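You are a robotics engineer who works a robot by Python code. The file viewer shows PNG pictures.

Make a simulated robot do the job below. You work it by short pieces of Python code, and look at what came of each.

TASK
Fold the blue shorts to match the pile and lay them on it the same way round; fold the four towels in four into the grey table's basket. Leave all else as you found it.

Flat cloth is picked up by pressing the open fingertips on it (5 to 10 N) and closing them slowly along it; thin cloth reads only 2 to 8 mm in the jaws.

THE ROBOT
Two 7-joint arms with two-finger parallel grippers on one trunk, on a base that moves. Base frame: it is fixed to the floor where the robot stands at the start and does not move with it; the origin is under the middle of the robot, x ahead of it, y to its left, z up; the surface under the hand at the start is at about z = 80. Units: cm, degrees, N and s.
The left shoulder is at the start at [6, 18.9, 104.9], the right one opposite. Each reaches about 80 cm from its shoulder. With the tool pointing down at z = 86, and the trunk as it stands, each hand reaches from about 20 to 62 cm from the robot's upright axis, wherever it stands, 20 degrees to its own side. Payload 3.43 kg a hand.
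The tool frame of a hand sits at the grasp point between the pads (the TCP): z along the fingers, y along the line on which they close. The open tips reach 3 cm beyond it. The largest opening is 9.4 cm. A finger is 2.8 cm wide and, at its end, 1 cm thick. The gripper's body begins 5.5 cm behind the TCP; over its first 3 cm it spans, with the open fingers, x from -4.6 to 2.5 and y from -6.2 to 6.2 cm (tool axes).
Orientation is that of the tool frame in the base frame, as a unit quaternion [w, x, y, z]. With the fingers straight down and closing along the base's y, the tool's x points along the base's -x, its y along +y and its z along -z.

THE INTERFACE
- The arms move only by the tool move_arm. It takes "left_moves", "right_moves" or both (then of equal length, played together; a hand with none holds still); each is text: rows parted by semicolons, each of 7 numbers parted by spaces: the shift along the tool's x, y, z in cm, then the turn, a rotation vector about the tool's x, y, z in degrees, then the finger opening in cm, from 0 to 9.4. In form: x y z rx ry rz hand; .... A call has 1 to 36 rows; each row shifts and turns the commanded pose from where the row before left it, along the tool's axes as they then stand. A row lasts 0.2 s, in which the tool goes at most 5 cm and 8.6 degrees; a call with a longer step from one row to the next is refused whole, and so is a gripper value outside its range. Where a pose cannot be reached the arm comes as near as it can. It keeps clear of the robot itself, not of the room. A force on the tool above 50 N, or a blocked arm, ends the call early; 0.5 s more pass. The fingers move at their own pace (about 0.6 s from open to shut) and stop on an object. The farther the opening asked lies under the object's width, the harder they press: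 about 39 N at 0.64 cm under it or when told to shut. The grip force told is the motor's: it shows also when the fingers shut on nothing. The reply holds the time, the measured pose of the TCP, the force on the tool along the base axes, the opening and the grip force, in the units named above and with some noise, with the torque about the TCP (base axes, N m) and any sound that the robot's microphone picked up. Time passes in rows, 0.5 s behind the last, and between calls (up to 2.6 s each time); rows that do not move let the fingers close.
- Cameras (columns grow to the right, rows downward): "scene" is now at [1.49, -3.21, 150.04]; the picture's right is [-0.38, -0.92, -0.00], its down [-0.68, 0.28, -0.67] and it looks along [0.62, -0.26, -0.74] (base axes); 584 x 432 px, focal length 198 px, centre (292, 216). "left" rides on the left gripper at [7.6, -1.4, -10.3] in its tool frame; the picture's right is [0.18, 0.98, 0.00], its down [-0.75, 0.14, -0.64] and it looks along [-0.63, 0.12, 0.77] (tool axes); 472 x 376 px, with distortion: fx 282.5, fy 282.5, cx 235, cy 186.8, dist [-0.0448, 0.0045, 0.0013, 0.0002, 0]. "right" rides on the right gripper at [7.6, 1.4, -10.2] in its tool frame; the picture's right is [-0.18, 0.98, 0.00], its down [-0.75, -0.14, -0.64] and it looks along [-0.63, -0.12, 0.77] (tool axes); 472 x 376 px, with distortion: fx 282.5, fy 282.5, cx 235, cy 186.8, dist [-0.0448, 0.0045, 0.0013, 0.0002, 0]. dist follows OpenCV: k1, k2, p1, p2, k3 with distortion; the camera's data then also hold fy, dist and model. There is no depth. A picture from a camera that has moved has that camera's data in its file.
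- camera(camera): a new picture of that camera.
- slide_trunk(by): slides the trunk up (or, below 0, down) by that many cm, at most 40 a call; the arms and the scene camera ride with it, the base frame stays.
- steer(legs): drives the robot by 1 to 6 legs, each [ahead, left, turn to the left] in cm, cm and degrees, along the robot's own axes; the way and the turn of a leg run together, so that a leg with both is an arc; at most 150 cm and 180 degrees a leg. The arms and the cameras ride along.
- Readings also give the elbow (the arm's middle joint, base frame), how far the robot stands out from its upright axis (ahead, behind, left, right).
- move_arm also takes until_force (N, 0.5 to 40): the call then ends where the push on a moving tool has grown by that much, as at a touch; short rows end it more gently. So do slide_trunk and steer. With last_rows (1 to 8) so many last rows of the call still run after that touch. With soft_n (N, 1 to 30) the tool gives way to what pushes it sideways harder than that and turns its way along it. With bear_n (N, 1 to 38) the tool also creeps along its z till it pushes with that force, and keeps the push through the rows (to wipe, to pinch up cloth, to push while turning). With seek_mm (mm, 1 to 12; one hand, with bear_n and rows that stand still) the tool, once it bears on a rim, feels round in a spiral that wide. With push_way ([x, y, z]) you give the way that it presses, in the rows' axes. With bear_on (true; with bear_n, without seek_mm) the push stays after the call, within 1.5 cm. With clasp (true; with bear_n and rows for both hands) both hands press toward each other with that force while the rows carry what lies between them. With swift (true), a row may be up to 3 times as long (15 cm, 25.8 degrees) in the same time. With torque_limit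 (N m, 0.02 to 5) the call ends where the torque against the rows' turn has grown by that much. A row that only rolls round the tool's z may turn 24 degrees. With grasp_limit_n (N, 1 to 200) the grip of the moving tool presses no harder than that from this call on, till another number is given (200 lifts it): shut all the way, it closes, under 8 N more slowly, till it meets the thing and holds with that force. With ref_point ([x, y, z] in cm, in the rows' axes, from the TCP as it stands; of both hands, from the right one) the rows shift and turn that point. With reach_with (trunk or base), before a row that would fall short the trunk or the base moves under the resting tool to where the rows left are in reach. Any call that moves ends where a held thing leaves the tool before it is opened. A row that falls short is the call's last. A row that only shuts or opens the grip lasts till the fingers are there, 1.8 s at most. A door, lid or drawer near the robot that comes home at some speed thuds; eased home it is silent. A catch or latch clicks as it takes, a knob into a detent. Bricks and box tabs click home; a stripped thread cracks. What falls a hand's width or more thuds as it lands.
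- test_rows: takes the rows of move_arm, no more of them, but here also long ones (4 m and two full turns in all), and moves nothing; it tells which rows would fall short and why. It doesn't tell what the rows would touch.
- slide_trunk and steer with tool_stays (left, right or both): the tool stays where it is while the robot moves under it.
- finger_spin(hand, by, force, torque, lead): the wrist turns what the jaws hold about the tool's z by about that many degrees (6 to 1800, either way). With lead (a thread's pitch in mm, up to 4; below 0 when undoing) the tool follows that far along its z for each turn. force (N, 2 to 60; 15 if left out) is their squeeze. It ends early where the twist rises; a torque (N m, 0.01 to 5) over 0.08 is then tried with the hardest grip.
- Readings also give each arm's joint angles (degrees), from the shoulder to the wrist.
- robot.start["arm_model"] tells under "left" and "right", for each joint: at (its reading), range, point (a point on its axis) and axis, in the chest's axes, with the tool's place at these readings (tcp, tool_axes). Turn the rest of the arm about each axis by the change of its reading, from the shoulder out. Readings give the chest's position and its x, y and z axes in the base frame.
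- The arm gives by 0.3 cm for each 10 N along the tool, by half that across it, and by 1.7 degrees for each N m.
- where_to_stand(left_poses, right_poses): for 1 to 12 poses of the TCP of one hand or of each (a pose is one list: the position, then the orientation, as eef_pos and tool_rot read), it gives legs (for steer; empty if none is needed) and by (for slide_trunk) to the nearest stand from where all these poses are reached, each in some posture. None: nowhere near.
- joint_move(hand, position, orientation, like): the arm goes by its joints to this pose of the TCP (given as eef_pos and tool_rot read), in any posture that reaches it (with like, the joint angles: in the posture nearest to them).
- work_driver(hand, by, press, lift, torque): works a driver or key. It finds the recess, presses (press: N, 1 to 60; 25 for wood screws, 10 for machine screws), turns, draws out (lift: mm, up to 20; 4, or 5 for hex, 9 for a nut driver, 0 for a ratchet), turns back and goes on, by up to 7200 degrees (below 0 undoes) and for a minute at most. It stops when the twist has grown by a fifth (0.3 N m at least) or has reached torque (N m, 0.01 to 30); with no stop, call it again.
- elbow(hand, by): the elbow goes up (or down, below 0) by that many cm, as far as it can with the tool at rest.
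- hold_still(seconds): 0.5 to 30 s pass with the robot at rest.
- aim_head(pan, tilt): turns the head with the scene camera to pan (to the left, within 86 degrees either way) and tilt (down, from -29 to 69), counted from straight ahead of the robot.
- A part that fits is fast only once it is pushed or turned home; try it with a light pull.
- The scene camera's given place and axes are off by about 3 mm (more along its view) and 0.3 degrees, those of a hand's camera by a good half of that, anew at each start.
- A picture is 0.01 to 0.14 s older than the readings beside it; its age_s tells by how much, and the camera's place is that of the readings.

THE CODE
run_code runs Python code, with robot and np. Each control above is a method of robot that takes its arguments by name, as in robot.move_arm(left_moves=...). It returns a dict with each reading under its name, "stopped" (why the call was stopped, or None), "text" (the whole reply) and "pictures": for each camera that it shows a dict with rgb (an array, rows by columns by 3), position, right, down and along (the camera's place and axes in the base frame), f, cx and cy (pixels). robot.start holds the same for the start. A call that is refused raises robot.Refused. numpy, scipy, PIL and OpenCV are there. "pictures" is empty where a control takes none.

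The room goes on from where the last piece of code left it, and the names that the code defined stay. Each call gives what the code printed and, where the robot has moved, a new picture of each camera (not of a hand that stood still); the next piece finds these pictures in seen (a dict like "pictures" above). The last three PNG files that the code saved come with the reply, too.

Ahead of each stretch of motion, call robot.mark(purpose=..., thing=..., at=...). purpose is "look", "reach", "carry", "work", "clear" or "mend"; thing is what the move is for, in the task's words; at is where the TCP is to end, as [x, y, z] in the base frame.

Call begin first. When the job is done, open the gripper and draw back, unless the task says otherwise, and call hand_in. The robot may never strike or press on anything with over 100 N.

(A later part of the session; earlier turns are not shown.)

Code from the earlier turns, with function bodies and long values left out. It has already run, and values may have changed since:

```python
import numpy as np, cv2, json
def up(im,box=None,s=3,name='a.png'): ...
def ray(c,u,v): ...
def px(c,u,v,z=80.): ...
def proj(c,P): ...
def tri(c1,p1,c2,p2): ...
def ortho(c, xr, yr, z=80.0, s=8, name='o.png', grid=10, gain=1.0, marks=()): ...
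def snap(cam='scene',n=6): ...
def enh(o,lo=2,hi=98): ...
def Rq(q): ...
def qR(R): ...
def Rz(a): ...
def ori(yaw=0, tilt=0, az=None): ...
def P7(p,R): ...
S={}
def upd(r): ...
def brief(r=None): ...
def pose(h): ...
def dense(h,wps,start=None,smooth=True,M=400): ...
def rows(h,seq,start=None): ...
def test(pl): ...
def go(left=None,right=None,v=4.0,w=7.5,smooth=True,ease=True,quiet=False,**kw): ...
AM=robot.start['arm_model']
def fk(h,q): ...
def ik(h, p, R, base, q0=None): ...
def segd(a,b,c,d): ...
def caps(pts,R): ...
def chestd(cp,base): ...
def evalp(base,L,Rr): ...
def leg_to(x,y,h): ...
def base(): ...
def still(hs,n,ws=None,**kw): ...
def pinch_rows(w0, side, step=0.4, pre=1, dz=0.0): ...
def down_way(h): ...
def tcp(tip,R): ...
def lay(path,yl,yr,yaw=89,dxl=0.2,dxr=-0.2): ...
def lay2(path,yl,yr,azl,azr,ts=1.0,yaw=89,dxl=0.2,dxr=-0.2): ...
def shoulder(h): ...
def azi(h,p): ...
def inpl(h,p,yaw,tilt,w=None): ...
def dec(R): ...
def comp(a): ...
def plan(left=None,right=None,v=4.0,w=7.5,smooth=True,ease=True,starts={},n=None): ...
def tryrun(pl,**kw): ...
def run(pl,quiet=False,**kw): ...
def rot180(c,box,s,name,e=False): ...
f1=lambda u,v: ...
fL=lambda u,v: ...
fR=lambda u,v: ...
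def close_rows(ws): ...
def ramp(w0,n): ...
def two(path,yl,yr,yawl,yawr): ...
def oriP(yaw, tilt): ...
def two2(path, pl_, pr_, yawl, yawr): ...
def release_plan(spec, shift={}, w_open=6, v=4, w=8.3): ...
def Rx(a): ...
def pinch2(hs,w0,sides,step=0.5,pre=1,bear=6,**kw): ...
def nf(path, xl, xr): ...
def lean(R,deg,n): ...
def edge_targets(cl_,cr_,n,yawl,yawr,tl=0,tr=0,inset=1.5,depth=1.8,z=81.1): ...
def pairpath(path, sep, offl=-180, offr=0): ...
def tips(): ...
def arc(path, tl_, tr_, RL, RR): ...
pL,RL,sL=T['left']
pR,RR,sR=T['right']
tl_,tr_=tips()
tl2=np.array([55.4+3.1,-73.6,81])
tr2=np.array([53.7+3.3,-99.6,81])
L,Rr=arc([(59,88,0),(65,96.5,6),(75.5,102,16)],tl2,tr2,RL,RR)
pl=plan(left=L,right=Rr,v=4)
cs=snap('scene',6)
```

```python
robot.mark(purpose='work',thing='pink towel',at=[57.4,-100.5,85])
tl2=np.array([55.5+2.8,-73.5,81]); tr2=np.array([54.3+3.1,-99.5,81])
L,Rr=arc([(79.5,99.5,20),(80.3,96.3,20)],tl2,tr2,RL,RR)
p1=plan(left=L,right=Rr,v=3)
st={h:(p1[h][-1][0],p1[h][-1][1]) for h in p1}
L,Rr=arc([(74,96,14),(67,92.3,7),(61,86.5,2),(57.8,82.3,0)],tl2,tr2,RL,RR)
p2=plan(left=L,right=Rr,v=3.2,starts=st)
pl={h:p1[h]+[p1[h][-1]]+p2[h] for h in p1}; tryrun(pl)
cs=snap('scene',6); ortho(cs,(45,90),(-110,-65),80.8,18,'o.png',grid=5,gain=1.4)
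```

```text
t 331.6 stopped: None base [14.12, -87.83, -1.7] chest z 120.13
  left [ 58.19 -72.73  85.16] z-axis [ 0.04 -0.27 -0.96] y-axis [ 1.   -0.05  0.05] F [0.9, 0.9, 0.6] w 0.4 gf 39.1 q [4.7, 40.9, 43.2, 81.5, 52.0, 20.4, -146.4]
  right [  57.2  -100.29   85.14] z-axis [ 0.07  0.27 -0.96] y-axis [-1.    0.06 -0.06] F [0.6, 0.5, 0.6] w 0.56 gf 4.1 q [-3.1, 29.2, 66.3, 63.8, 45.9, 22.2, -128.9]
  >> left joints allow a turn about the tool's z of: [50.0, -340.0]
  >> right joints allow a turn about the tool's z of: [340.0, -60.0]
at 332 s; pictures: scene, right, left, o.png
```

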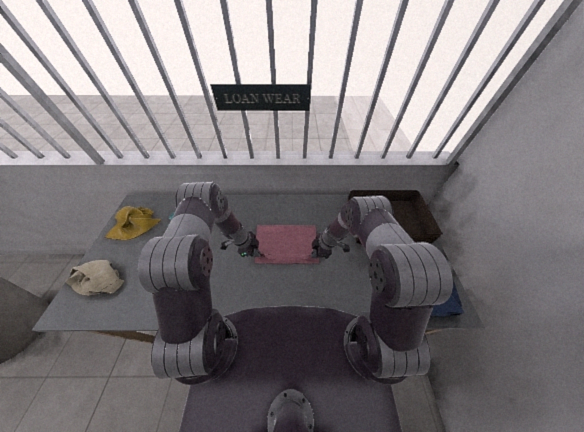

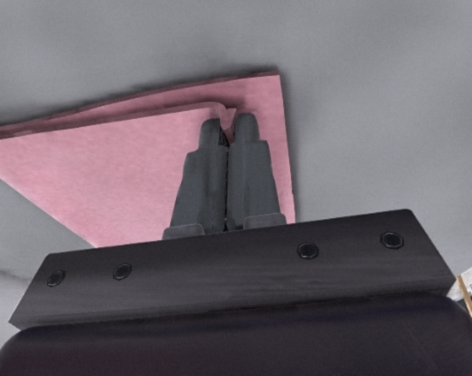

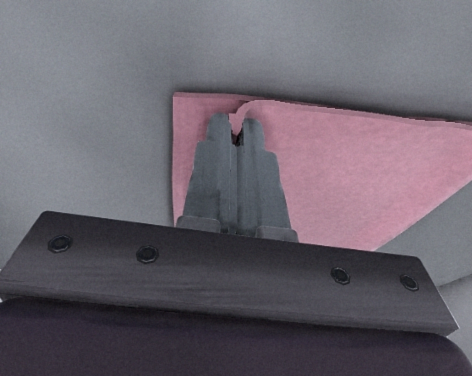

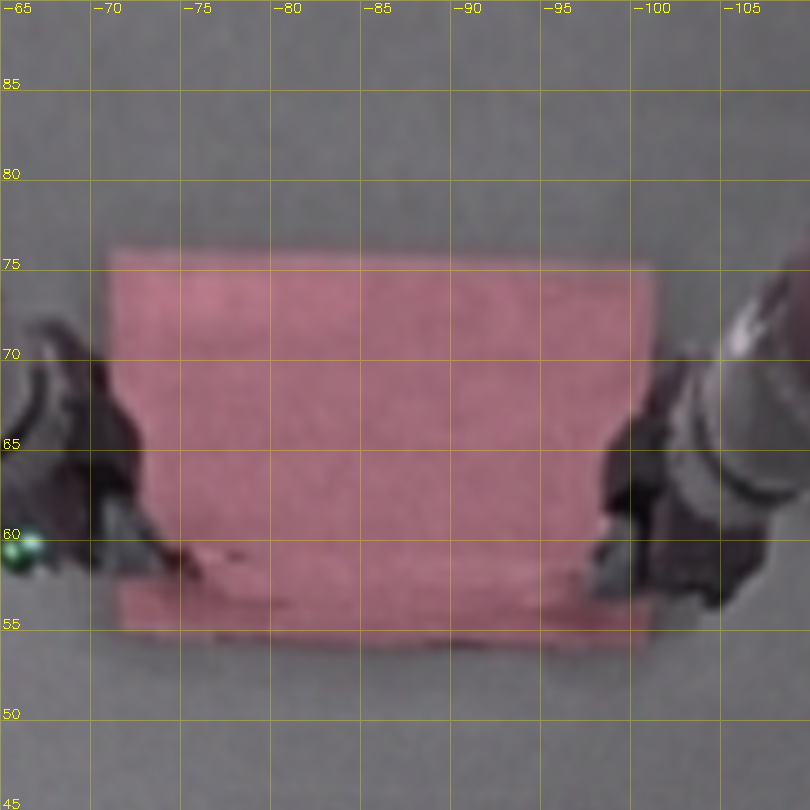

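```python
RF=ori(-182,6,0); RN=ori(-2,12,0)
pF=tcp([73.2,-86.4,81.6],RF); pN=tcp([57.0,-86.4,81.6],RN)
robot.mark(purpose='reach',thing='pink towel',at=[float(x) for x in pN+[0,0,3]])
a,Ra=pose('left'); b,Rb=pose('right')
pl=release_plan({'left':[(a+[-1.6,1.2,4.5],Ra,5),(pF+[0,2,6],ori(-172,6,0),8),(pF+[0,0,3],RF,8)],
                 'right':[(b+[-1.6,-1.2,4.5],Rb,5),(pN+[-1,-2,6],ori(8,12,0),8),(pN+[0,0,3],RN,8)]},w_open=4.5,shift={'left':[-1.5,0,0.6],'right':[-1.5,0,0.6]})
print([evalp(base(),pl['left'][i][:2],pl['right'][i][:2]) for i in range(3,len(pl['left']),3)])
tryrun(pl)
ortho(seen['left'],(45,90),(-110,-65),80.8,18,None)
cl=snap('left',4); cr=snap('right',4)
o1=ortho(cl,(66,80),(-106,-66),81.2,22,'a.png',grid=2); o2=ortho(cr,(50,64),(-106,-66),80.8,22,'b.png',grid=2)
```

```text
[(np.float64(0.0), np.float64(0.0), np.float64(22.8), np.float64(14.7)), (np.float64(0.0), np.float64(0.0), np.float64(19.7), np.float64(15.5)), (np.float64(0.0), np.float64(0.0), np.float64(13.4), np.float64(16.3)), (np.float64(0.0), np.float64(0.0), np.float64(7.1), np.float64(15.1)), (np.float64(0.0), np.float64(0.0), np.float64(1.2), np.float64(14.6))]
left hand would fall short: row 17 (row 17: the arm would meet the other arm; short by 0.4 cm and 1.0 degrees; another posture of the arm reaches the last pose; with reach_with the robot looks for a place from which the rows are in reach)
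at 332 s; pictures: scene, a.png, b.png
```

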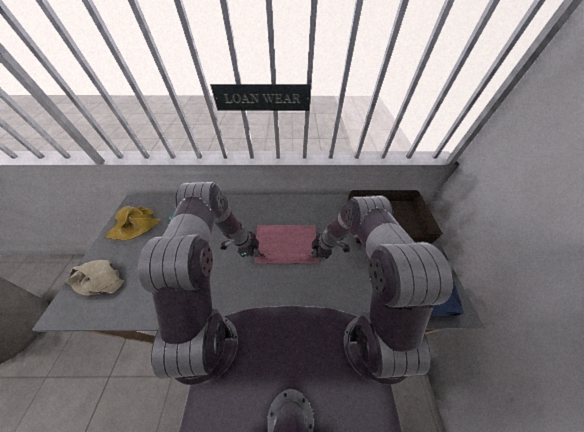

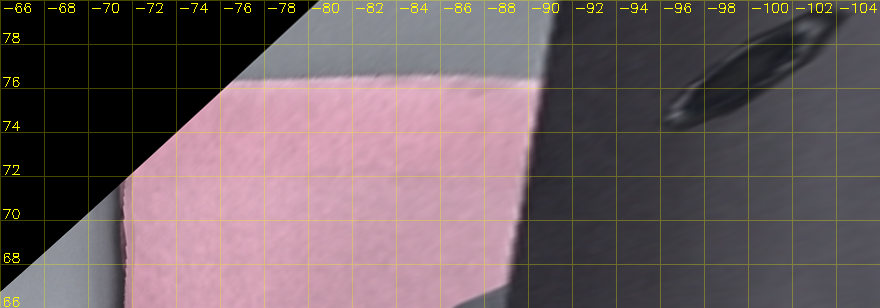

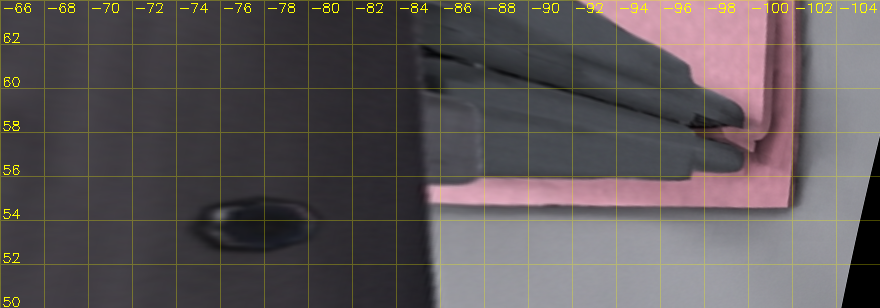

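```python
for tf,tn in [(6,12),(3,16),(0,18),(0,22),(3,22)]:
    RF=ori(-182,tf,0); RN=ori(-2,tn,0)
    pF=tcp([73.7,-86.4,81.6],RF); pN=tcp([56.6,-86.4,81.6],RN)
    print(tf,tn,[float(x) for x in evalp(base(),(pF,RF),(pN,RN))],np.round(ik('left',pF,RF,base())[0]),np.round(ik('right',pN,RN,base())[0]))
```

```text
6 12 [4.8, 0.0, 3.5, 13.3] [-13.  82. -12.  75.  19.  25. 172.] [-34.  35.  60.  63. -28.  13.  61.]
3 16 [5.1, 0.0, 4.6, 11.1] [-12.  84. -12.  71.  18.  31. 172.] [-35.  27.  77.  51. -36.  15.  70.]
0 18 [5.5, 0.0, 5.1, 10.0] [-12.  85. -12.  67.  17.  36. 172.] [-36.  24.  84.  45. -40.  16.  74.]
0 22 [5.5, 0.0, 6.2, 8.1] [-12.  85. -12.  67.  17.  36. 172.] [-37.  20.  95.  36. -49.  17.  83.]
3 22 [5.1, 0.0, 6.3, 8.1] [-12.  84. -12.  71.  18.  31. 172.] [-37.  20.  95.  36. -49.  17.  83.]
at 332 s; pictures: none, as the robot has not moved
```

```python
RF=ori(-182,3,0); RN=ori(-2,17,0)
pF=tcp([73.5,-86.4,81.6],RF); pN=tcp([56.6,-86.4,81.6],RN)
pl=release_plan({'left':[(a+[-1.6,1.2,4.5],Ra,5),(pF+[0,2,6],ori(-172,3,0),8),(pF+[0,0,3],RF,8)],
                 'right':[(b+[-1.6,-1.2,4.5],Rb,5),(pN+[-1,-2,6],ori(8,17,0),8),(pN+[0,0,3],RN,8)]},w_open=4.5,shift={'left':[-1.5,0,0.6],'right':[-1.5,0,0.6]})
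if tryrun(pl):
    cl=snap('left',4); cr=snap('right',4)
    o1=ortho(cl,(62,80),(-106,-66),81.2,22,'a.png',grid=2); o2=ortho(cr,(50,68),(-106,-66),80.8,22,'b.png',grid=2)
```

```text
t 340.1 stopped: None base [14.13, -87.83, -1.7] chest z 119.76
  left [ 73.39 -86.4   87.65] z-axis [ 0.05 -0.01 -1.  ] y-axis [-0.03 -1.    0.01] F [0.4, 0.6, 0.1] w 7.9 gf 0.1 q [-16.9, 74.0, 6.1, 51.0, -0.7, 45.7, -162.8]
  right [ 55.76 -86.29  87.41] z-axis [ 0.29  0.   -0.96] y-axis [0.03 1.   0.01] F [0.6, 0.6, 0.0] w 7.97 gf 0.1 q [-36.0, 38.6, 38.1, 88.6, 94.1, -9.4, -58.9]
  >> left joints allow a turn about the tool's z of: [10.0, -330.0]
  >> right joints allow a turn about the tool's z of: [290.0, -150.0]
at 340 s; pictures: scene, right, left, a.png, b.png
```

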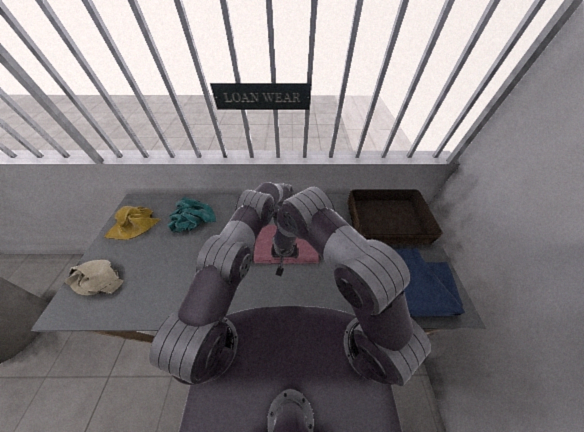

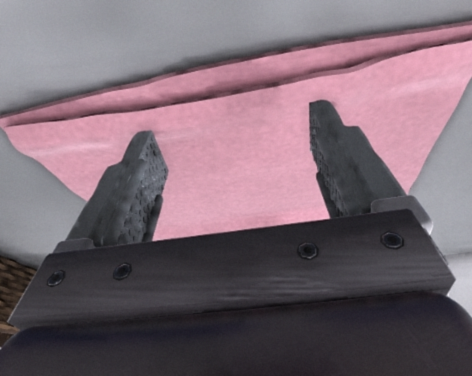

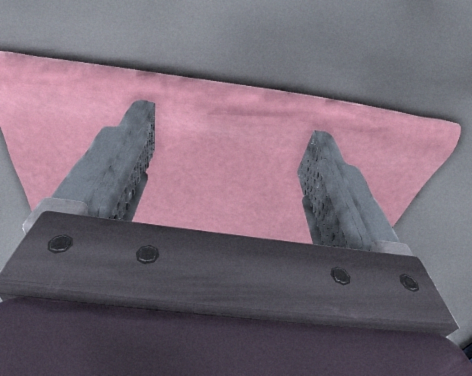

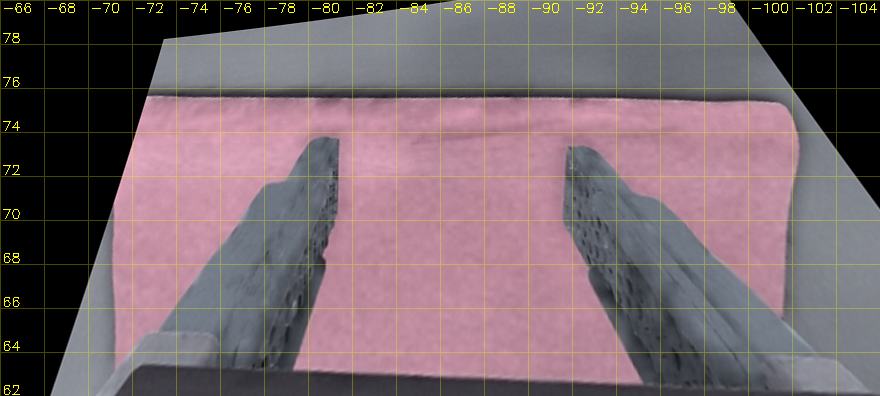

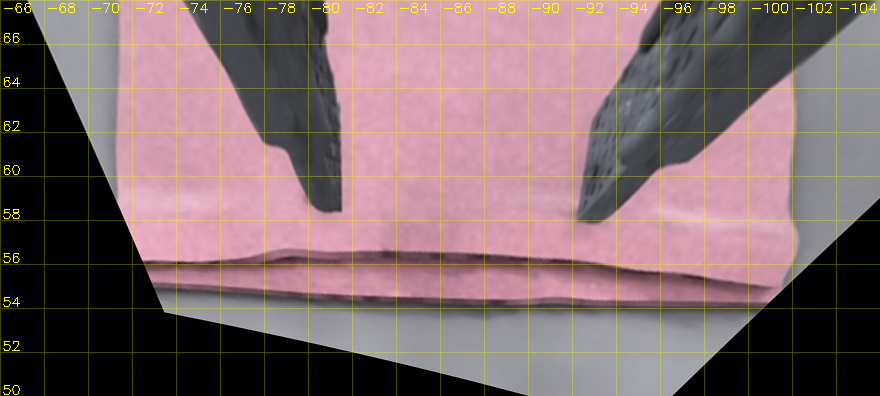

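```python
RF=ori(-182,3,0); RN=ori(-2,17,0)
pF=tcp([73.6,-86.6,81.8],RF); pN=tcp([58.5,-86.7,81.8],RN)
robot.mark(purpose='reach',thing='pink towel',at=[float(x) for x in pN])
if tryrun(plan(left=[(pF,RF,8)],right=[(pN,RN,8)],v=2)):
    pass
```

```text
t 341.2 stopped: None base [14.12, -87.83, -1.7] chest z 119.77
  left [ 73.45 -86.53  84.8 ] z-axis [ 0.05 -0.   -1.  ] y-axis [-0.03 -1.   -0.  ] F [0.1, 0.1, 0.0] w 7.9 gf 0.1 q [-17.1, 79.6, 5.2, 46.6, -1.4, 45.7, -162.1]
  right [ 57.62 -86.74  84.73] z-axis [ 0.29  0.   -0.96] y-axis [0.03 1.   0.01] F [0.4, 0.5, 0.1] w 7.97 gf 0.0 q [-33.9, 44.2, 38.8, 82.1, 91.5, -9.1, -58.5]
  >> left joints allow a turn about the tool's z of: [10.0, -330.0]
  >> right joints allow a turn about the tool's z of: [300.0, -100.0]
at 341 s; pictures: scene, right, left
```

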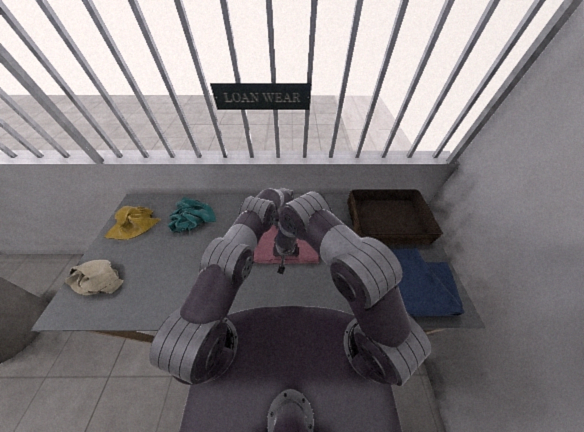

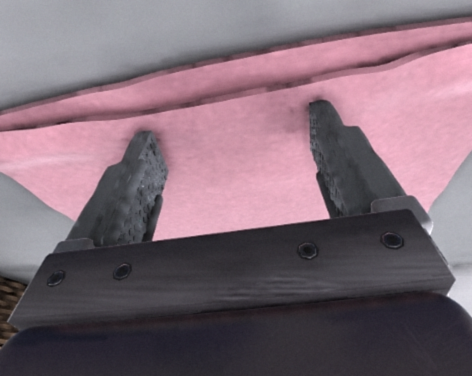

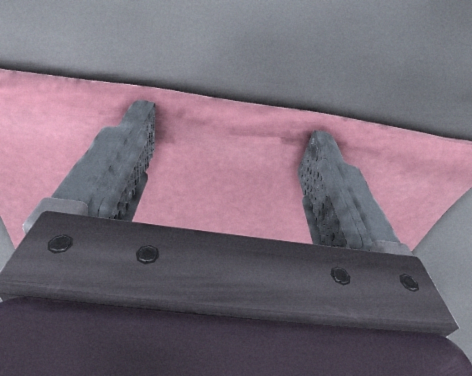

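```python
robot.mark(purpose='work',thing='pink towel',at=[float(x) for x in pN-[0,0,0.7]])
r=pinch2(['left','right'],8,[0,0],pre=6,bear=7); print(tips())
```

```text
t 346.4 stopped: None base [14.12, -87.83, -1.7] chest z 119.79
  left [ 73.5  -86.55  84.22] z-axis [ 0.06  0.   -1.  ] y-axis [-0.04 -1.   -0.01] F [-1.0, 0.5, 6.3] w 0.87 gf 31.7 q [-17.2, 81.2, 4.7, 45.0, -1.6, 46.1, -162.3]
  right [ 57.98 -86.73  84.11] z-axis [ 0.3   0.   -0.95] y-axis [0.03 1.   0.01] F [1.9, 0.3, 8.9] w 0.93 gf 38.9 q [-33.7, 45.3, 39.6, 79.9, 90.4, -9.3, -57.5]
  >> left joints allow a turn about the tool's z of: [10.0, -330.0]
  >> right joints allow a turn about the tool's z of: [300.0, -90.0]
[array([ 73.66820297, -86.54119652,  81.22473202]), array([ 58.88741144, -86.72873986,  81.25052402])]
at 346 s; pictures: scene, right, left
```

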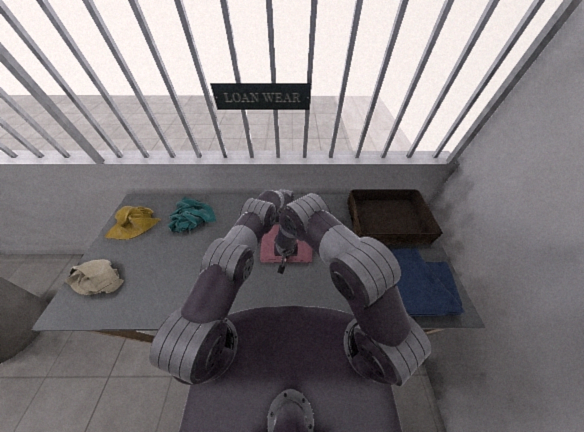

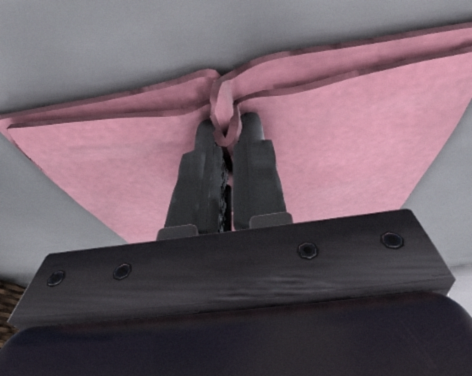

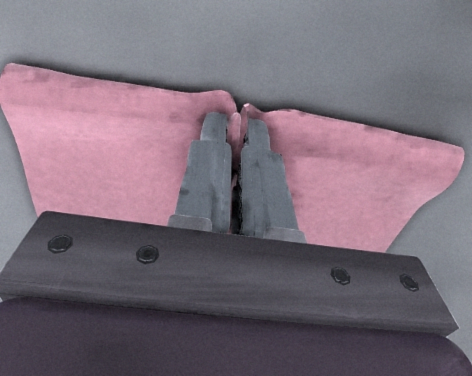

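```python
BS=(21,-127,-50)
def via_base(p,R,bfrom,bto):
    # pose given in the world for base bfrom -> same base-relative pose for base bto
    Q=Rz(bto[2]-bfrom[2]); return Q@(np.array(p)-[bfrom[0],bfrom[1],0])+[bto[0],bto[1],0], Q@R
sep=np.linalg.norm(np.subtract(*tips())[:2]); print(sep)
L,Rr=nf([(-149,105.5,14,24,0)],85.0,85.0-sep)
b0=S['robot x, y, heading']
tl_=via_base(*L[0],BS,b0); tr_=via_base(*Rr[0],BS,b0)
mid=(tl_[0]+3*tl_[1][:,2]+tr_[0]+3*tr_[1][:,2])/2; print(mid, dec(tl_[1]),dec(tr_[1]))
def pairnf(path,sep):
    # rows: x,y,z of the tips' middle, direction near->far, lean far, lean near (both along that direction)
    L=[];Rr=[]
    for x,y,z,d,tf,tn in path:
        u=np.array([np.cos(np.radians(d)),np.sin(np.radians(d)),0])*sep/2; c_=np.array([x,y,z])
        R=ori(d-180,tf,d); L.append((tcp(c_+u,R),R)); R=ori(d,tn,d); Rr.append((tcp(c_-u,R),R))
    return L,Rr
dd=b0[2]-BS[2]
L,Rr=pairnf([(66.3,-86.6,87,0,4,18),(66.3,-85,95,4,7,20),(66.5,-74,103,24,12,23),(mid[0],mid[1],105.5,dd,14,24)],sep)
pl=plan(left=L,right=Rr,v=3.5); print(len(pl['left']),test(pl))
```

```text
14.781981284223626
[ 68.20407138 -60.19861995 105.5       ] [-131.7           9.31322497   10.45293455] [48.3        15.96552851 17.91931637]
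15 right hand would fall short: row 11, 12, 13, 14, 15 (row 11: joint 5 at its end (1 is at the shoulder); short by 1.0 cm and 2.0 degrees; no clear posture reaches the last pose from here; it does with the base 7.1 cm ahead and -7.1 to the left; it does with the tool turned by [-9.0, -10.0, -6.0] degrees about the base axes; with reach_with the robot looks for a place from which the rows are in reach)
at 346 s; pictures: scene
```

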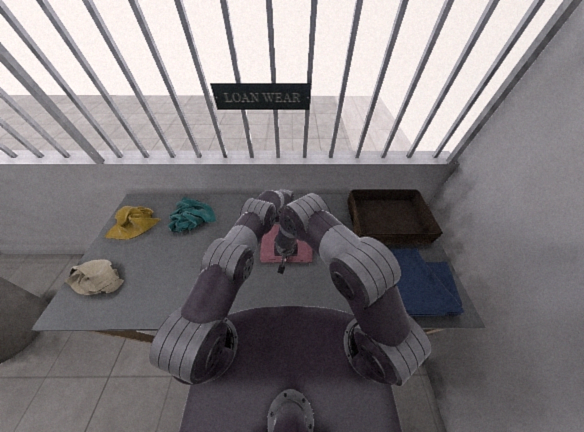

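```python
print(np.array(AM['right']['range']))
def mk(ro,tn,z1):
    L,Rr=pairnf([(66.3,-86.6,z1,0,4,tn),(66.3,-85,95,6,7,tn+3),(66.5,-74,103,26,12,23),(mid[0],mid[1],105.5,dd,14,24)],sep)
    for i,k in((0,1),(1,1),(2,0.4)):
        p,R=Rr[i]; t=p+3*R[:,2]; R=Rx(ro*k)@R; Rr[i]=(tcp(t,R),R)
    return plan(left=L,right=Rr,v=3.5)
res={}
for ro in (12,18):
  for tn in (14,18,22):
    for z1 in (84,):
        pl=mk(ro,tn,z1); t=test(pl); res[ro,tn]=t; print(ro,tn,z1,len(pl['left']),t[:130])
```

```text
[[-129.  129.]
 [ -18.  155.]
 [ -26.   95.]
 [   2.  147.]
 [-164.  164.]
 [-115.   55.]
 [-172.  172.]]
12 14 84 16 every row is in reach
12 18 84 15 every row is in reach
12 22 84 16 right hand would fall short: row 9, 11, 12, 13, 14, 15, 16 (row 9: the arm can't take that pose from this posture; short by 0.9 cm
18 14 84 16 every row is in reach
18 18 84 16 every row is in reach
18 22 84 16 every row is in reach
at 346 s; pictures: scene
```

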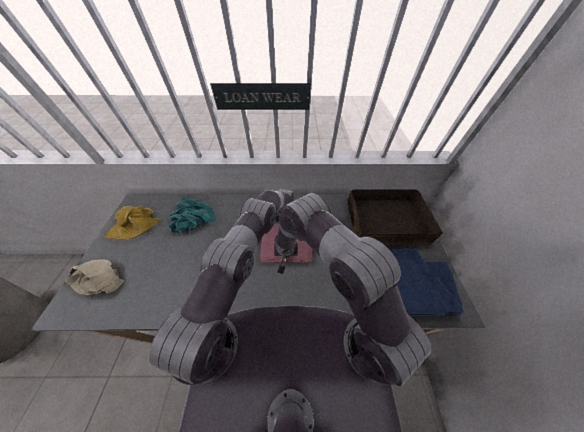

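```python
robot.mark(purpose='carry',thing='pink towel',at=[float(x) for x in tr_[0]])
pl=mk(16,17,84.3); tryrun(pl)
cs=snap('scene',4); up(cs['rgb'],(150,130,330,280),5,'a.png')
```

```text
t 350.8 stopped: None base [14.12, -87.82, -1.7] chest z 119.76
  left [ 72.71 -55.25 108.01] z-axis [ 0.16  0.18 -0.97] y-axis [ 0.74 -0.67 -0.  ] F [-0.1, -1.0, 0.0] w 0.84 gf 30.4 q [13.3, 40.6, 9.4, 71.8, -11.2, 47.6, -136.9]
  right [ 62.47 -66.6  107.73] z-axis [ 0.27  0.3  -0.92] y-axis [-0.74  0.67  0.  ] F [1.0, 1.2, 0.1] w 0.9 gf 38.6 q [-44.0, 54.5, -14.0, 83.3, 4.4, 32.7, -8.9]
  >> left joints allow a turn about the tool's z of: [30.0, -310.0]
  >> right joints allow a turn about the tool's z of: [180.0, -160.0]
at 351 s; pictures: scene, right, left, a.png
```

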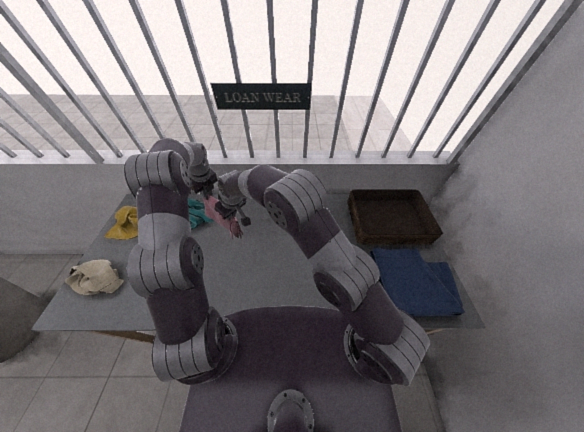

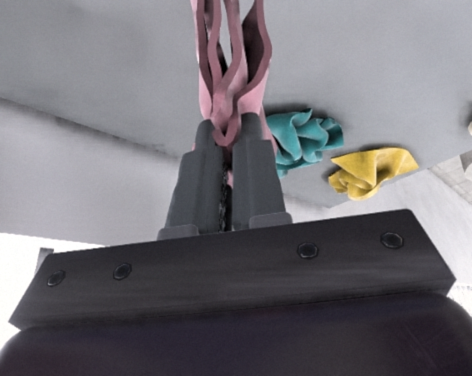

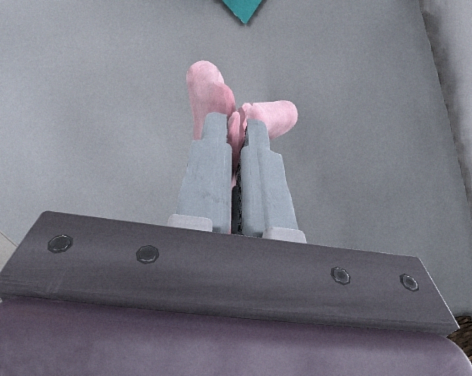

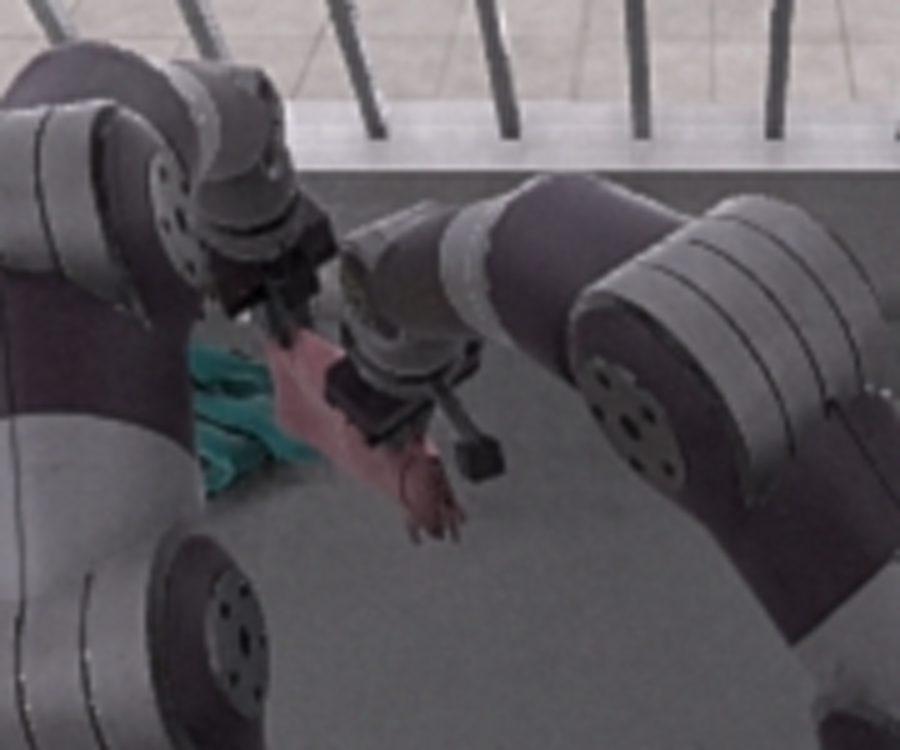

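```python
def sweep(legs,pts,n=8):
    b=np.array(S['robot x, y, heading'],float); rel=[Rz(b[2]).T@(np.array(p)-[b[0],b[1],0]) for p in pts]; out=[]
    for leg in legs:
        for i in range(200):
            d=Rz(b[2]+leg[2]/400)@np.array([leg[0],leg[1],0])/200; b=b+[d[0],d[1],leg[2]/200]
            if (i+1)%(200//n)==0: out.append(np.r_[b,np.concatenate([(Rz(b[2])@r+[b[0],b[1],0])[:2] for r in rel])])
    return np.round(out,0)
print([k for k in S if 'elbow' in k], S['stands out (ahead, behind, left, right)'] if 'stands out (ahead, behind, left, right)' in S else [ (k,S[k]) for k in S if 'stand' in k])
leg=leg_to(*BS); print(leg)
print(sweep([leg],[seen['left']['position'],tips()[0],S['right_elbow'] if 'right_elbow' in S else tips()[1]]))
```

```text
['left_elbow', 'right_elbow'] [('stands out', [62.0, 26.0, 41.0, 28.0])]
[23.98, -33.24, -48.3]
[[  17.  -92.   -8.   81.  -62.   79.  -65.   41.  -96.]
 [  19.  -97.  -14.   86.  -73.   84.  -77.   43. -104.]
 [  21. -102.  -20.   90.  -85.   87.  -89.   43. -111.]
 [  22. -107.  -26.   93.  -98.   89. -101.   44. -118.]
 [  22. -112.  -32.   94. -110.   90. -113.   43. -125.]
 [  22. -117.  -38.   94. -123.   90. -125.   41. -133.]
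 [  22. -122.  -44.   92. -135.   88. -137.   39. -140.]
 [  21. -127.  -50.   89. -148.   85. -149.   36. -146.]]
at 351 s; pictures: none, as the robot has not moved
```

```python
robot.mark(purpose='carry',thing='pink towel',at=[69,-149,108])
r=upd(robot.steer(legs=[leg])); brief(); print(tips())
cs=snap('scene',4); up(cs['rgb'],(130,130,330,290),5,'a.png')
```

```text
t 354.0 stopped: None base [21.27, -127.46, -49.8] chest z 119.78
  left [  84.33 -149.48  108.  ] z-axis [ 0.24  0.   -0.97] y-axis [ 0. -1. -0.] F [-0.4, -0.3, 0.4] w 0.84 gf 30.8 q [13.1, 40.3, 9.5, 72.1, -11.6, 47.2, -135.9]
  right [  69.09 -149.37  107.73] z-axis [ 0.41 -0.   -0.91] y-axis [0. 1. 0.] F [1.3, -0.3, 0.0] w 0.9 gf 38.3 q [-44.0, 54.3, -13.8, 83.6, 4.4, 32.2, -9.0]
[array([  85.05619101, -149.47331625,  105.08922657]), array([  70.30548186, -149.37248565,  104.98726457])]
at 354 s; pictures: scene, right, left, a.png
```

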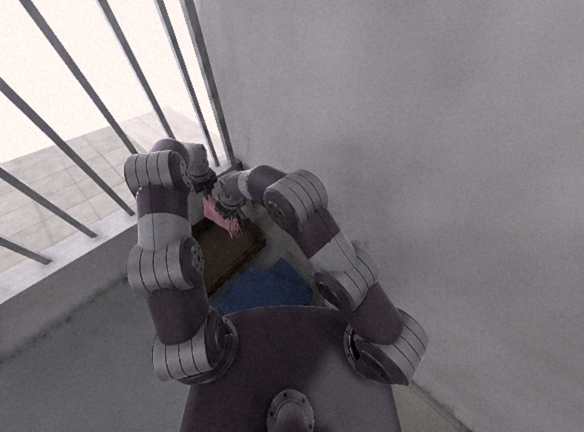

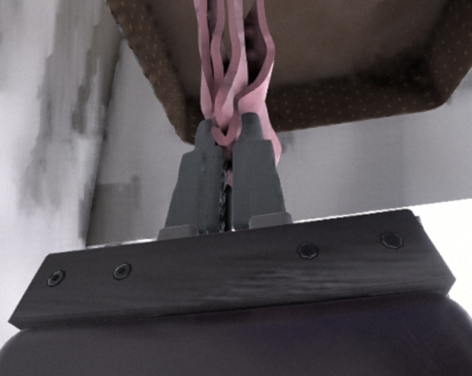

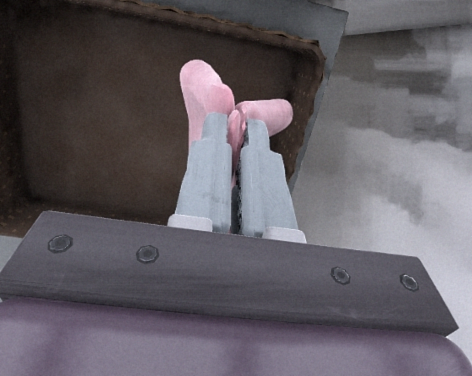

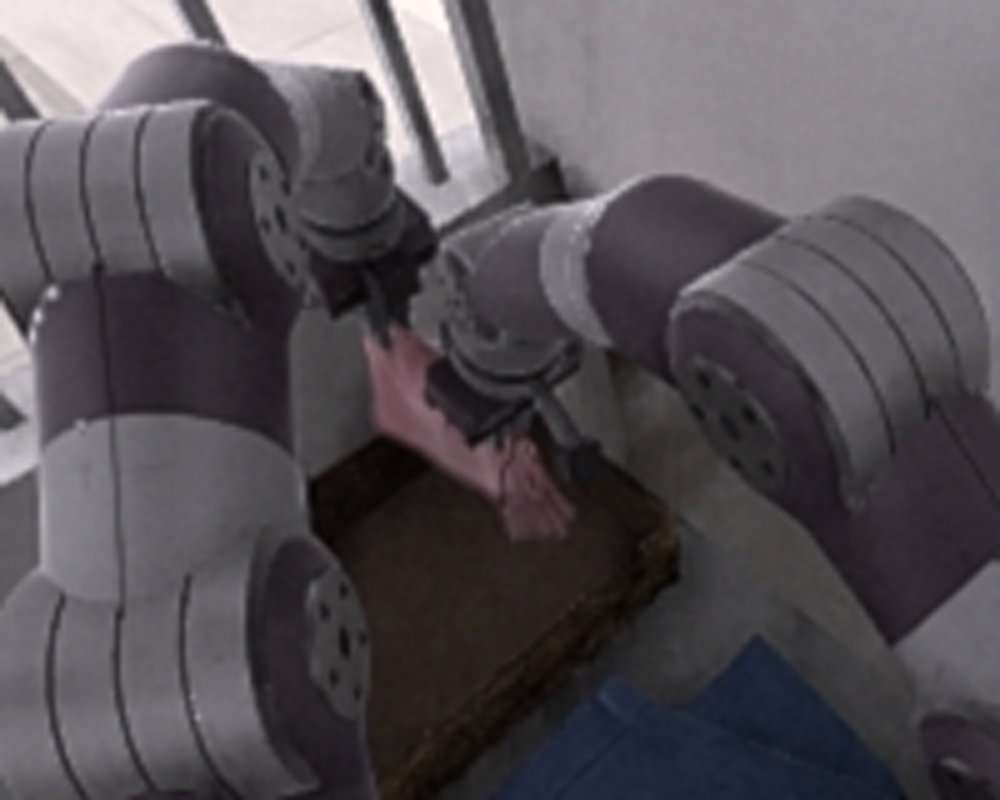

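```python
cl=snap('left',6); cr=snap('right',6)
ortho(cl,(58,95),(-165,-120),90.5,18,'a.png',grid=5,gain=1.8)
ortho(cs,(55,95),(-165,-120),90.5,18,'b.png',grid=5,gain=1.8)
print(tri(cl,(195,66),cs,(205,216)))
for z in (91,93,95): print(z,px(cl,195,66,z),px(cl,286,110,z),px(cs,130+512/5,130+540/5,z),px(cs,130+570/5,130+525/5,z))
```

```text
(array([  87.85772409, -145.55002142,   93.69125268]), np.float64(0.633165202460484))
91 [  87.59436662 -145.64377634   91.        ] [  85.09855979 -155.21538474   91.        ] [  71.18470048 -146.41299547   91.        ] [  68.51622908 -150.66711243   91.        ]
93 [  87.71967081 -145.79896188   93.        ] [  85.39706362 -154.70633653   93.        ] [  69.85959623 -145.92538148   93.        ] [  67.26384513 -150.06356665   93.        ]
95 [  87.844975   -145.95414742   95.        ] [  85.69556745 -154.19728832   95.        ] [  68.53449198 -145.43776749   95.        ] [  66.01146118 -149.46002087   95.        ]
at 355 s; pictures: a.png, b.png
```

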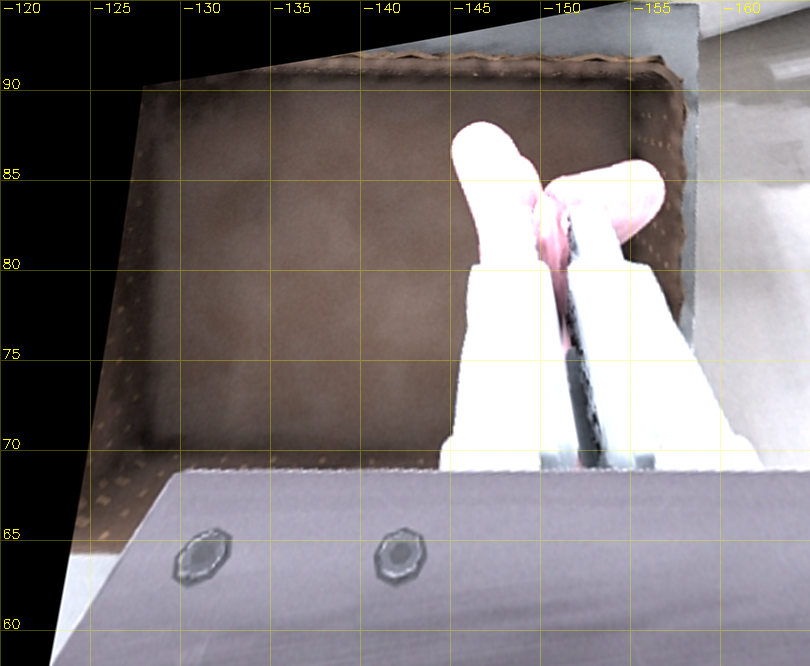

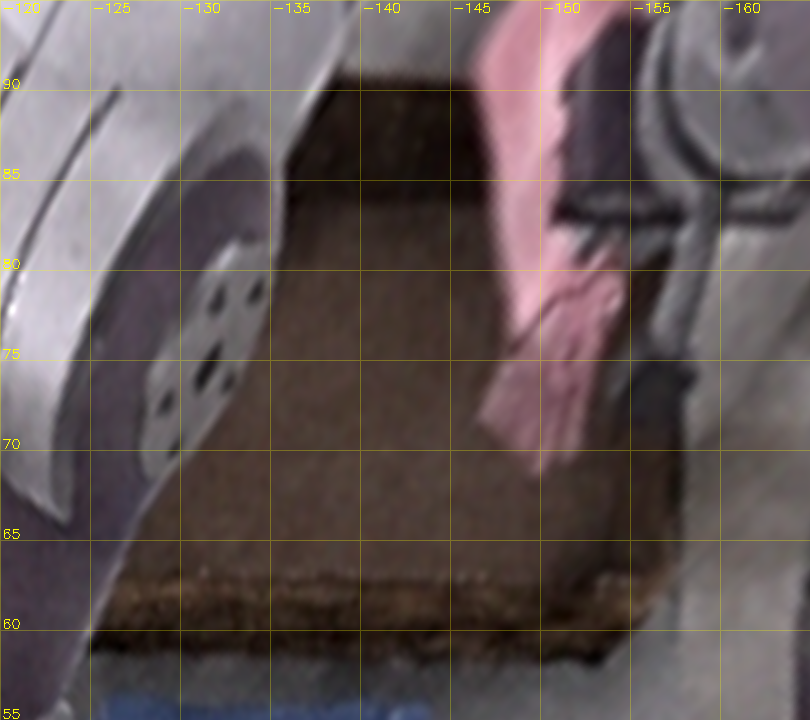

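```python
xl,xr=85.2,85.2-sep
L,Rr=nf([(-149.8,99,10,21,14),(-150.5,94.2,7,19,32)],xl,xr)
pl=plan(left=L,right=Rr,v=3)
robot.mark(purpose='carry',thing='pink towel',at=[float(x) for x in Rr[-1][0]])
tryrun(pl)
cl=snap('left',6); cr=snap('right',6); cs=snap('scene',6)
up(cs['rgb'],(150,150,310,290),6,'a.png')
```

```text
left hand would fall short: row 6 (row 6: joint 4, 7 at its end (1 is at the shoulder); short by 0.5 cm and 2.0 degrees; another posture of the arm reaches the last pose; with reach_with the robot looks for a place from which the rows are in reach)
at 355 s; pictures: scene, a.png
```

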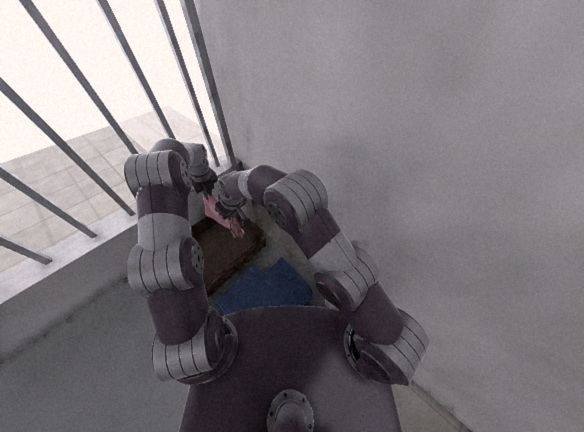

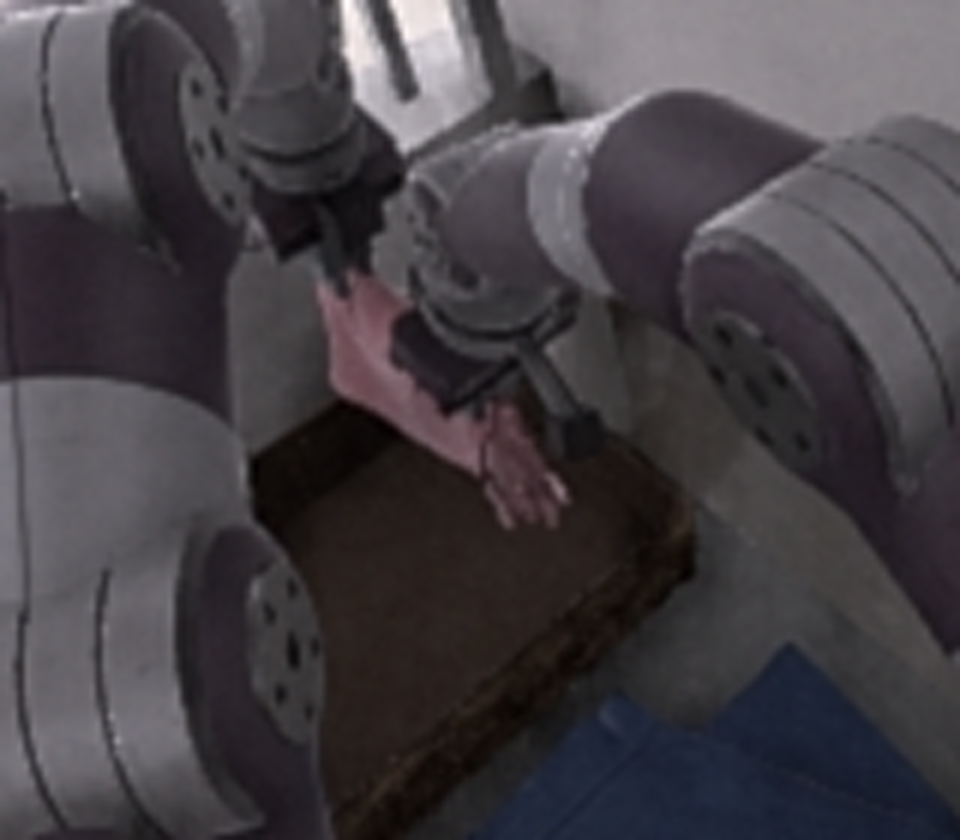

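```python
def nf2(path,xl,xr):
    # rows: y, z, lean far, lean near, roll far, roll near (tips toward -y), yaw offset far
    L=[];Rr=[]
    for y,z,tl,tr,rl,rr,yo in path:
        R=Rx(-rl)@ori(-180+yo,tl,0); L.append((tcp([xl,y,z],R),R)); R=Rx(-rr)@ori(0,tr,0); Rr.append((tcp([xr,y,z],R),R))
    return L,Rr
for ro,yo,tl in [(28,0,7),(28,8,7),(28,8,0),(32,12,3),(32,12,10),(24,5,5)]:
    L,Rr=nf2([(-149.8,99,10,21,14,14,yo/2),(-150.5,94.2,tl,19,ro,ro,yo),(-146,91.5,tl,18,ro,ro,yo),(-139.5,83.5,tl,15,ro*0.6,ro*0.6,yo/2)],xl,xr)
    print(ro,yo,tl,test(plan(left=L,right=Rr,v=3))[:200])
```

```text
28 0 7 left hand would fall short: row 6, 7, 8 (row 6: joint 4, 7 at its end (1 is at the shoulder); short by 0.8 cm and 1.0 degrees; another posture of the arm reaches the last pose; with reach_with the rob
28 8 7 every row is in reach
28 8 0 every row is in reach
32 12 3 left hand would fall short: row 9 (row 9: joint 4, 7 at its end (1 is at the shoulder); short by 1.1 cm and 1.0 degrees; another posture of the arm reaches the last pose; with reach_with the robot loo
32 12 10 left hand would fall short: row 9 (row 9: joint 3, 4, 7 at its end (1 is at the shoulder); short by 2.0 cm and 1.0 degrees; another posture of the arm reaches the last pose; with reach_with the robot 
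24 5 5 every row is in reach
at 355 s; pictures: scene
```

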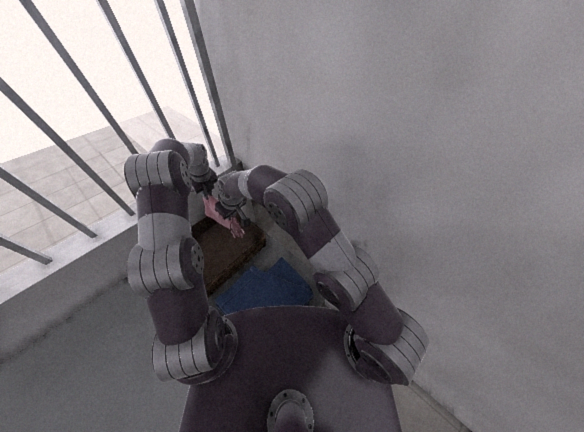

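```python
L,Rr=nf2([(-149.8,99,10,21,14,14,5),(-150.5,94.2,5,19,28,28,10)],xl,xr)
pl=plan(left=L,right=Rr,v=3)
tryrun(pl)
cl=snap('left',6); cr=snap('right',6); cs=snap('scene',6)
up(cs['rgb'],(150,150,310,290),6,'a.png')
```

```text
t 357.7 stopped: None base [21.27, -127.46, -49.7] chest z 119.77
  left [  84.94 -149.03   96.82] z-axis [ 0.09 -0.47 -0.88] y-axis [ 0.17 -0.86  0.48] F [-0.1, -1.0, 0.1] w 0.84 gf 29.6 q [25.5, 33.3, 56.1, 40.6, 38.0, 39.0, -172.1]
  right [  69.42 -149.1    96.8 ] z-axis [ 0.32 -0.44 -0.84] y-axis [ 0.    0.89 -0.46] F [1.6, -0.1, -0.5] w 0.9 gf 38.2 q [-54.3, 69.9, -11.1, 75.5, -49.5, 37.6, 37.8]
  >> left joints allow a turn about the tool's z of: [0.0, -360.0]
  >> right joints allow a turn about the tool's z of: [130.0, -210.0]
at 358 s; pictures: scene, right, left, a.png
```

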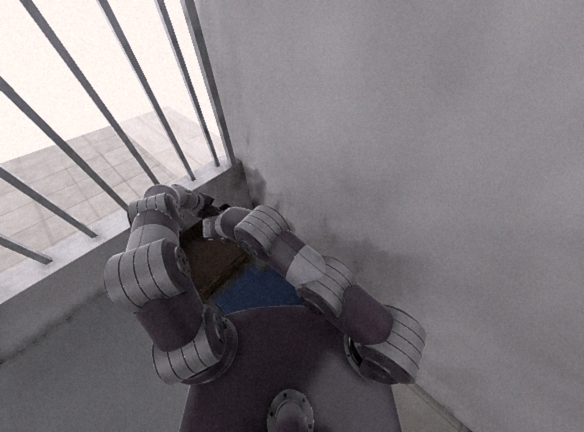

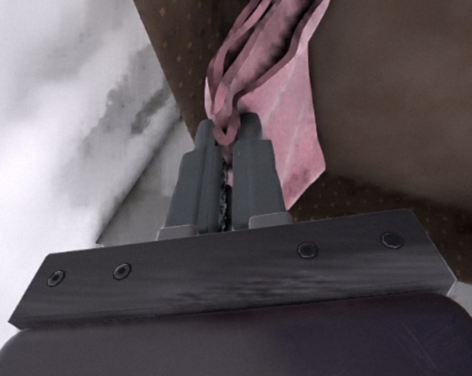

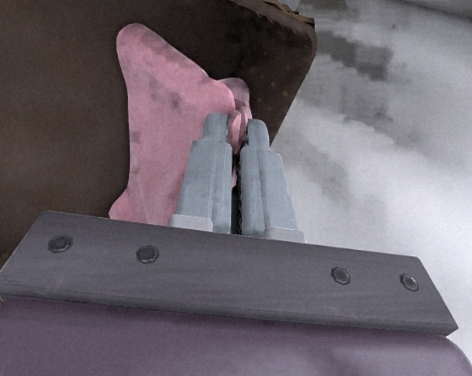

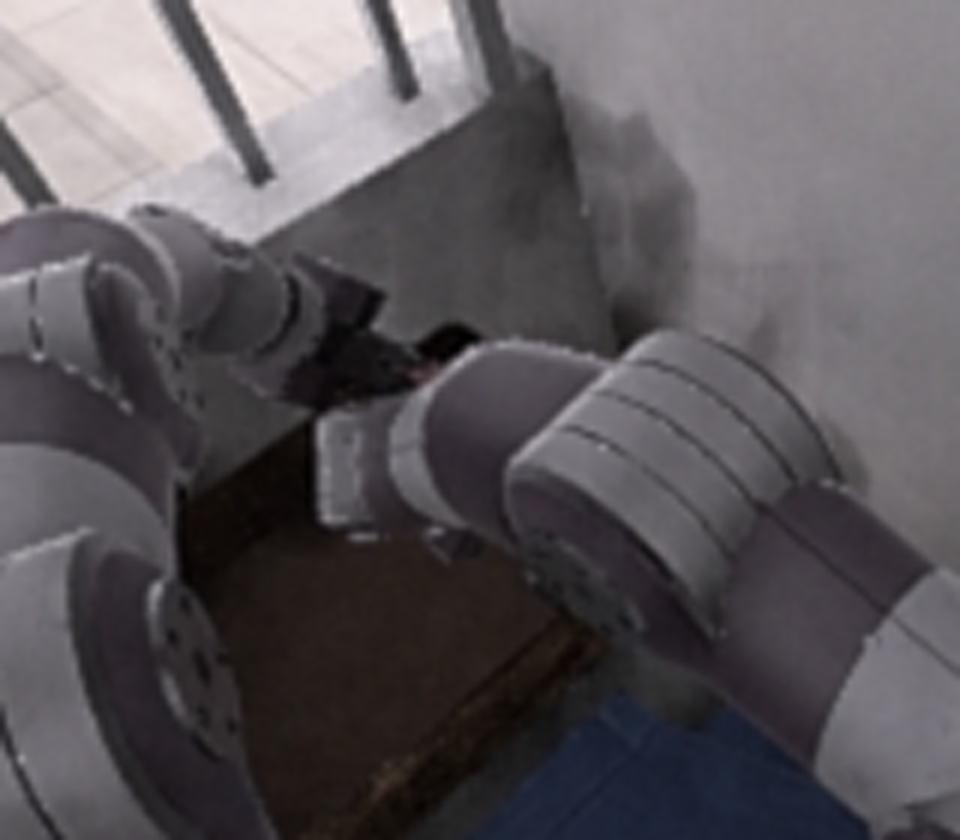

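```python
print('far corner',tri(cl,(126,27),cr,(325,168)))
for z in (81.5,82.5,83.5): print(z,px(cl,126,27,z),px(cl,129,110,z),px(cl,128,180,z),px(cl,110,213,z),px(cr,325,168,z),px(cr,310,80,z),px(cr,328,2,z))
print(tips())
```

```text
far corner (array([  87.19929327, -146.82852476,   83.12506956]), np.float64(0.2038354264244369))
81.5 [  86.88993853 -147.1116184    81.5       ] [  80.35449748 -148.3474133    81.5       ] [  72.53718773 -149.40064583   81.5       ] [  67.9398247  -148.10268616   81.5       ] [  89.61565386 -147.14395385   81.5       ] [  76.51772124 -149.69754563   81.5       ] [  69.63507125 -148.71364854   81.5       ]
82.5 [  87.07894747 -146.87307217   82.5       ] [  80.81984642 -148.05661358   82.5       ] [  73.33307832 -149.06531197   82.5       ] [  68.93010695 -147.82223432   82.5       ] [  88.15289726 -147.01271197   82.5       ] [  75.67689877 -149.44505059   82.5       ] [  69.12106027 -148.50787225   82.5       ]
83.5 [  87.26795642 -146.63452593   83.5       ] [  81.28519537 -147.76581386   83.5       ] [  74.1289689  -148.72997811   83.5       ] [  69.92038921 -147.54178247   83.5       ] [  86.69014067 -146.8814701    83.5       ] [  74.8360763  -149.19255554   83.5       ] [  68.60704929 -148.30209597   83.5       ]
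[array([  85.20497454, -150.43023858,   94.18009083]), array([  70.38890215, -150.41897643,   94.28573474])]
at 358 s; pictures: none, as the robot has not moved
```

```python
L,Rr=nf2([(-146.5,92.4,5,19,24,24,8),(-141,91.2,5,18,17,17,6),(-137,89.8,5,17,10,10,3)],xl,xr)
pl=plan(left=L,right=Rr,v=3.5)
robot.mark(purpose='carry',thing='pink towel',at=[69.6,-128.5,86.4])
tryrun(pl)
cl=snap('left',6); cr=snap('right',6)
up(cl['rgb'],None,2,'a.png'); up(cr['rgb'],None,2,'b.png')
```

```text
t 360.1 stopped: None base [21.27, -127.47, -49.7] chest z 119.82
  left [  84.95 -136.5    92.69] z-axis [ 0.08 -0.18 -0.98] y-axis [ 0.05 -0.98  0.18] F [-0.3, -0.2, 0.0] w 0.81 gf 29.7 q [33.1, 29.4, 64.7, 39.4, 13.3, 39.5, -169.3]
  right [  69.52 -136.49   92.57] z-axis [ 0.29 -0.18 -0.94] y-axis [-0.01  0.98 -0.19] F [1.1, 0.0, 0.0] w 0.9 gf 38.7 q [-61.9, 76.3, -11.9, 67.4, -23.7, 35.5, 27.8]
  >> left joints allow a turn about the tool's z of: [0.0, -340.0]
  >> right joints allow a turn about the tool's z of: [140.0, -200.0]
at 360 s; pictures: scene, right, left, a.png, b.png
```

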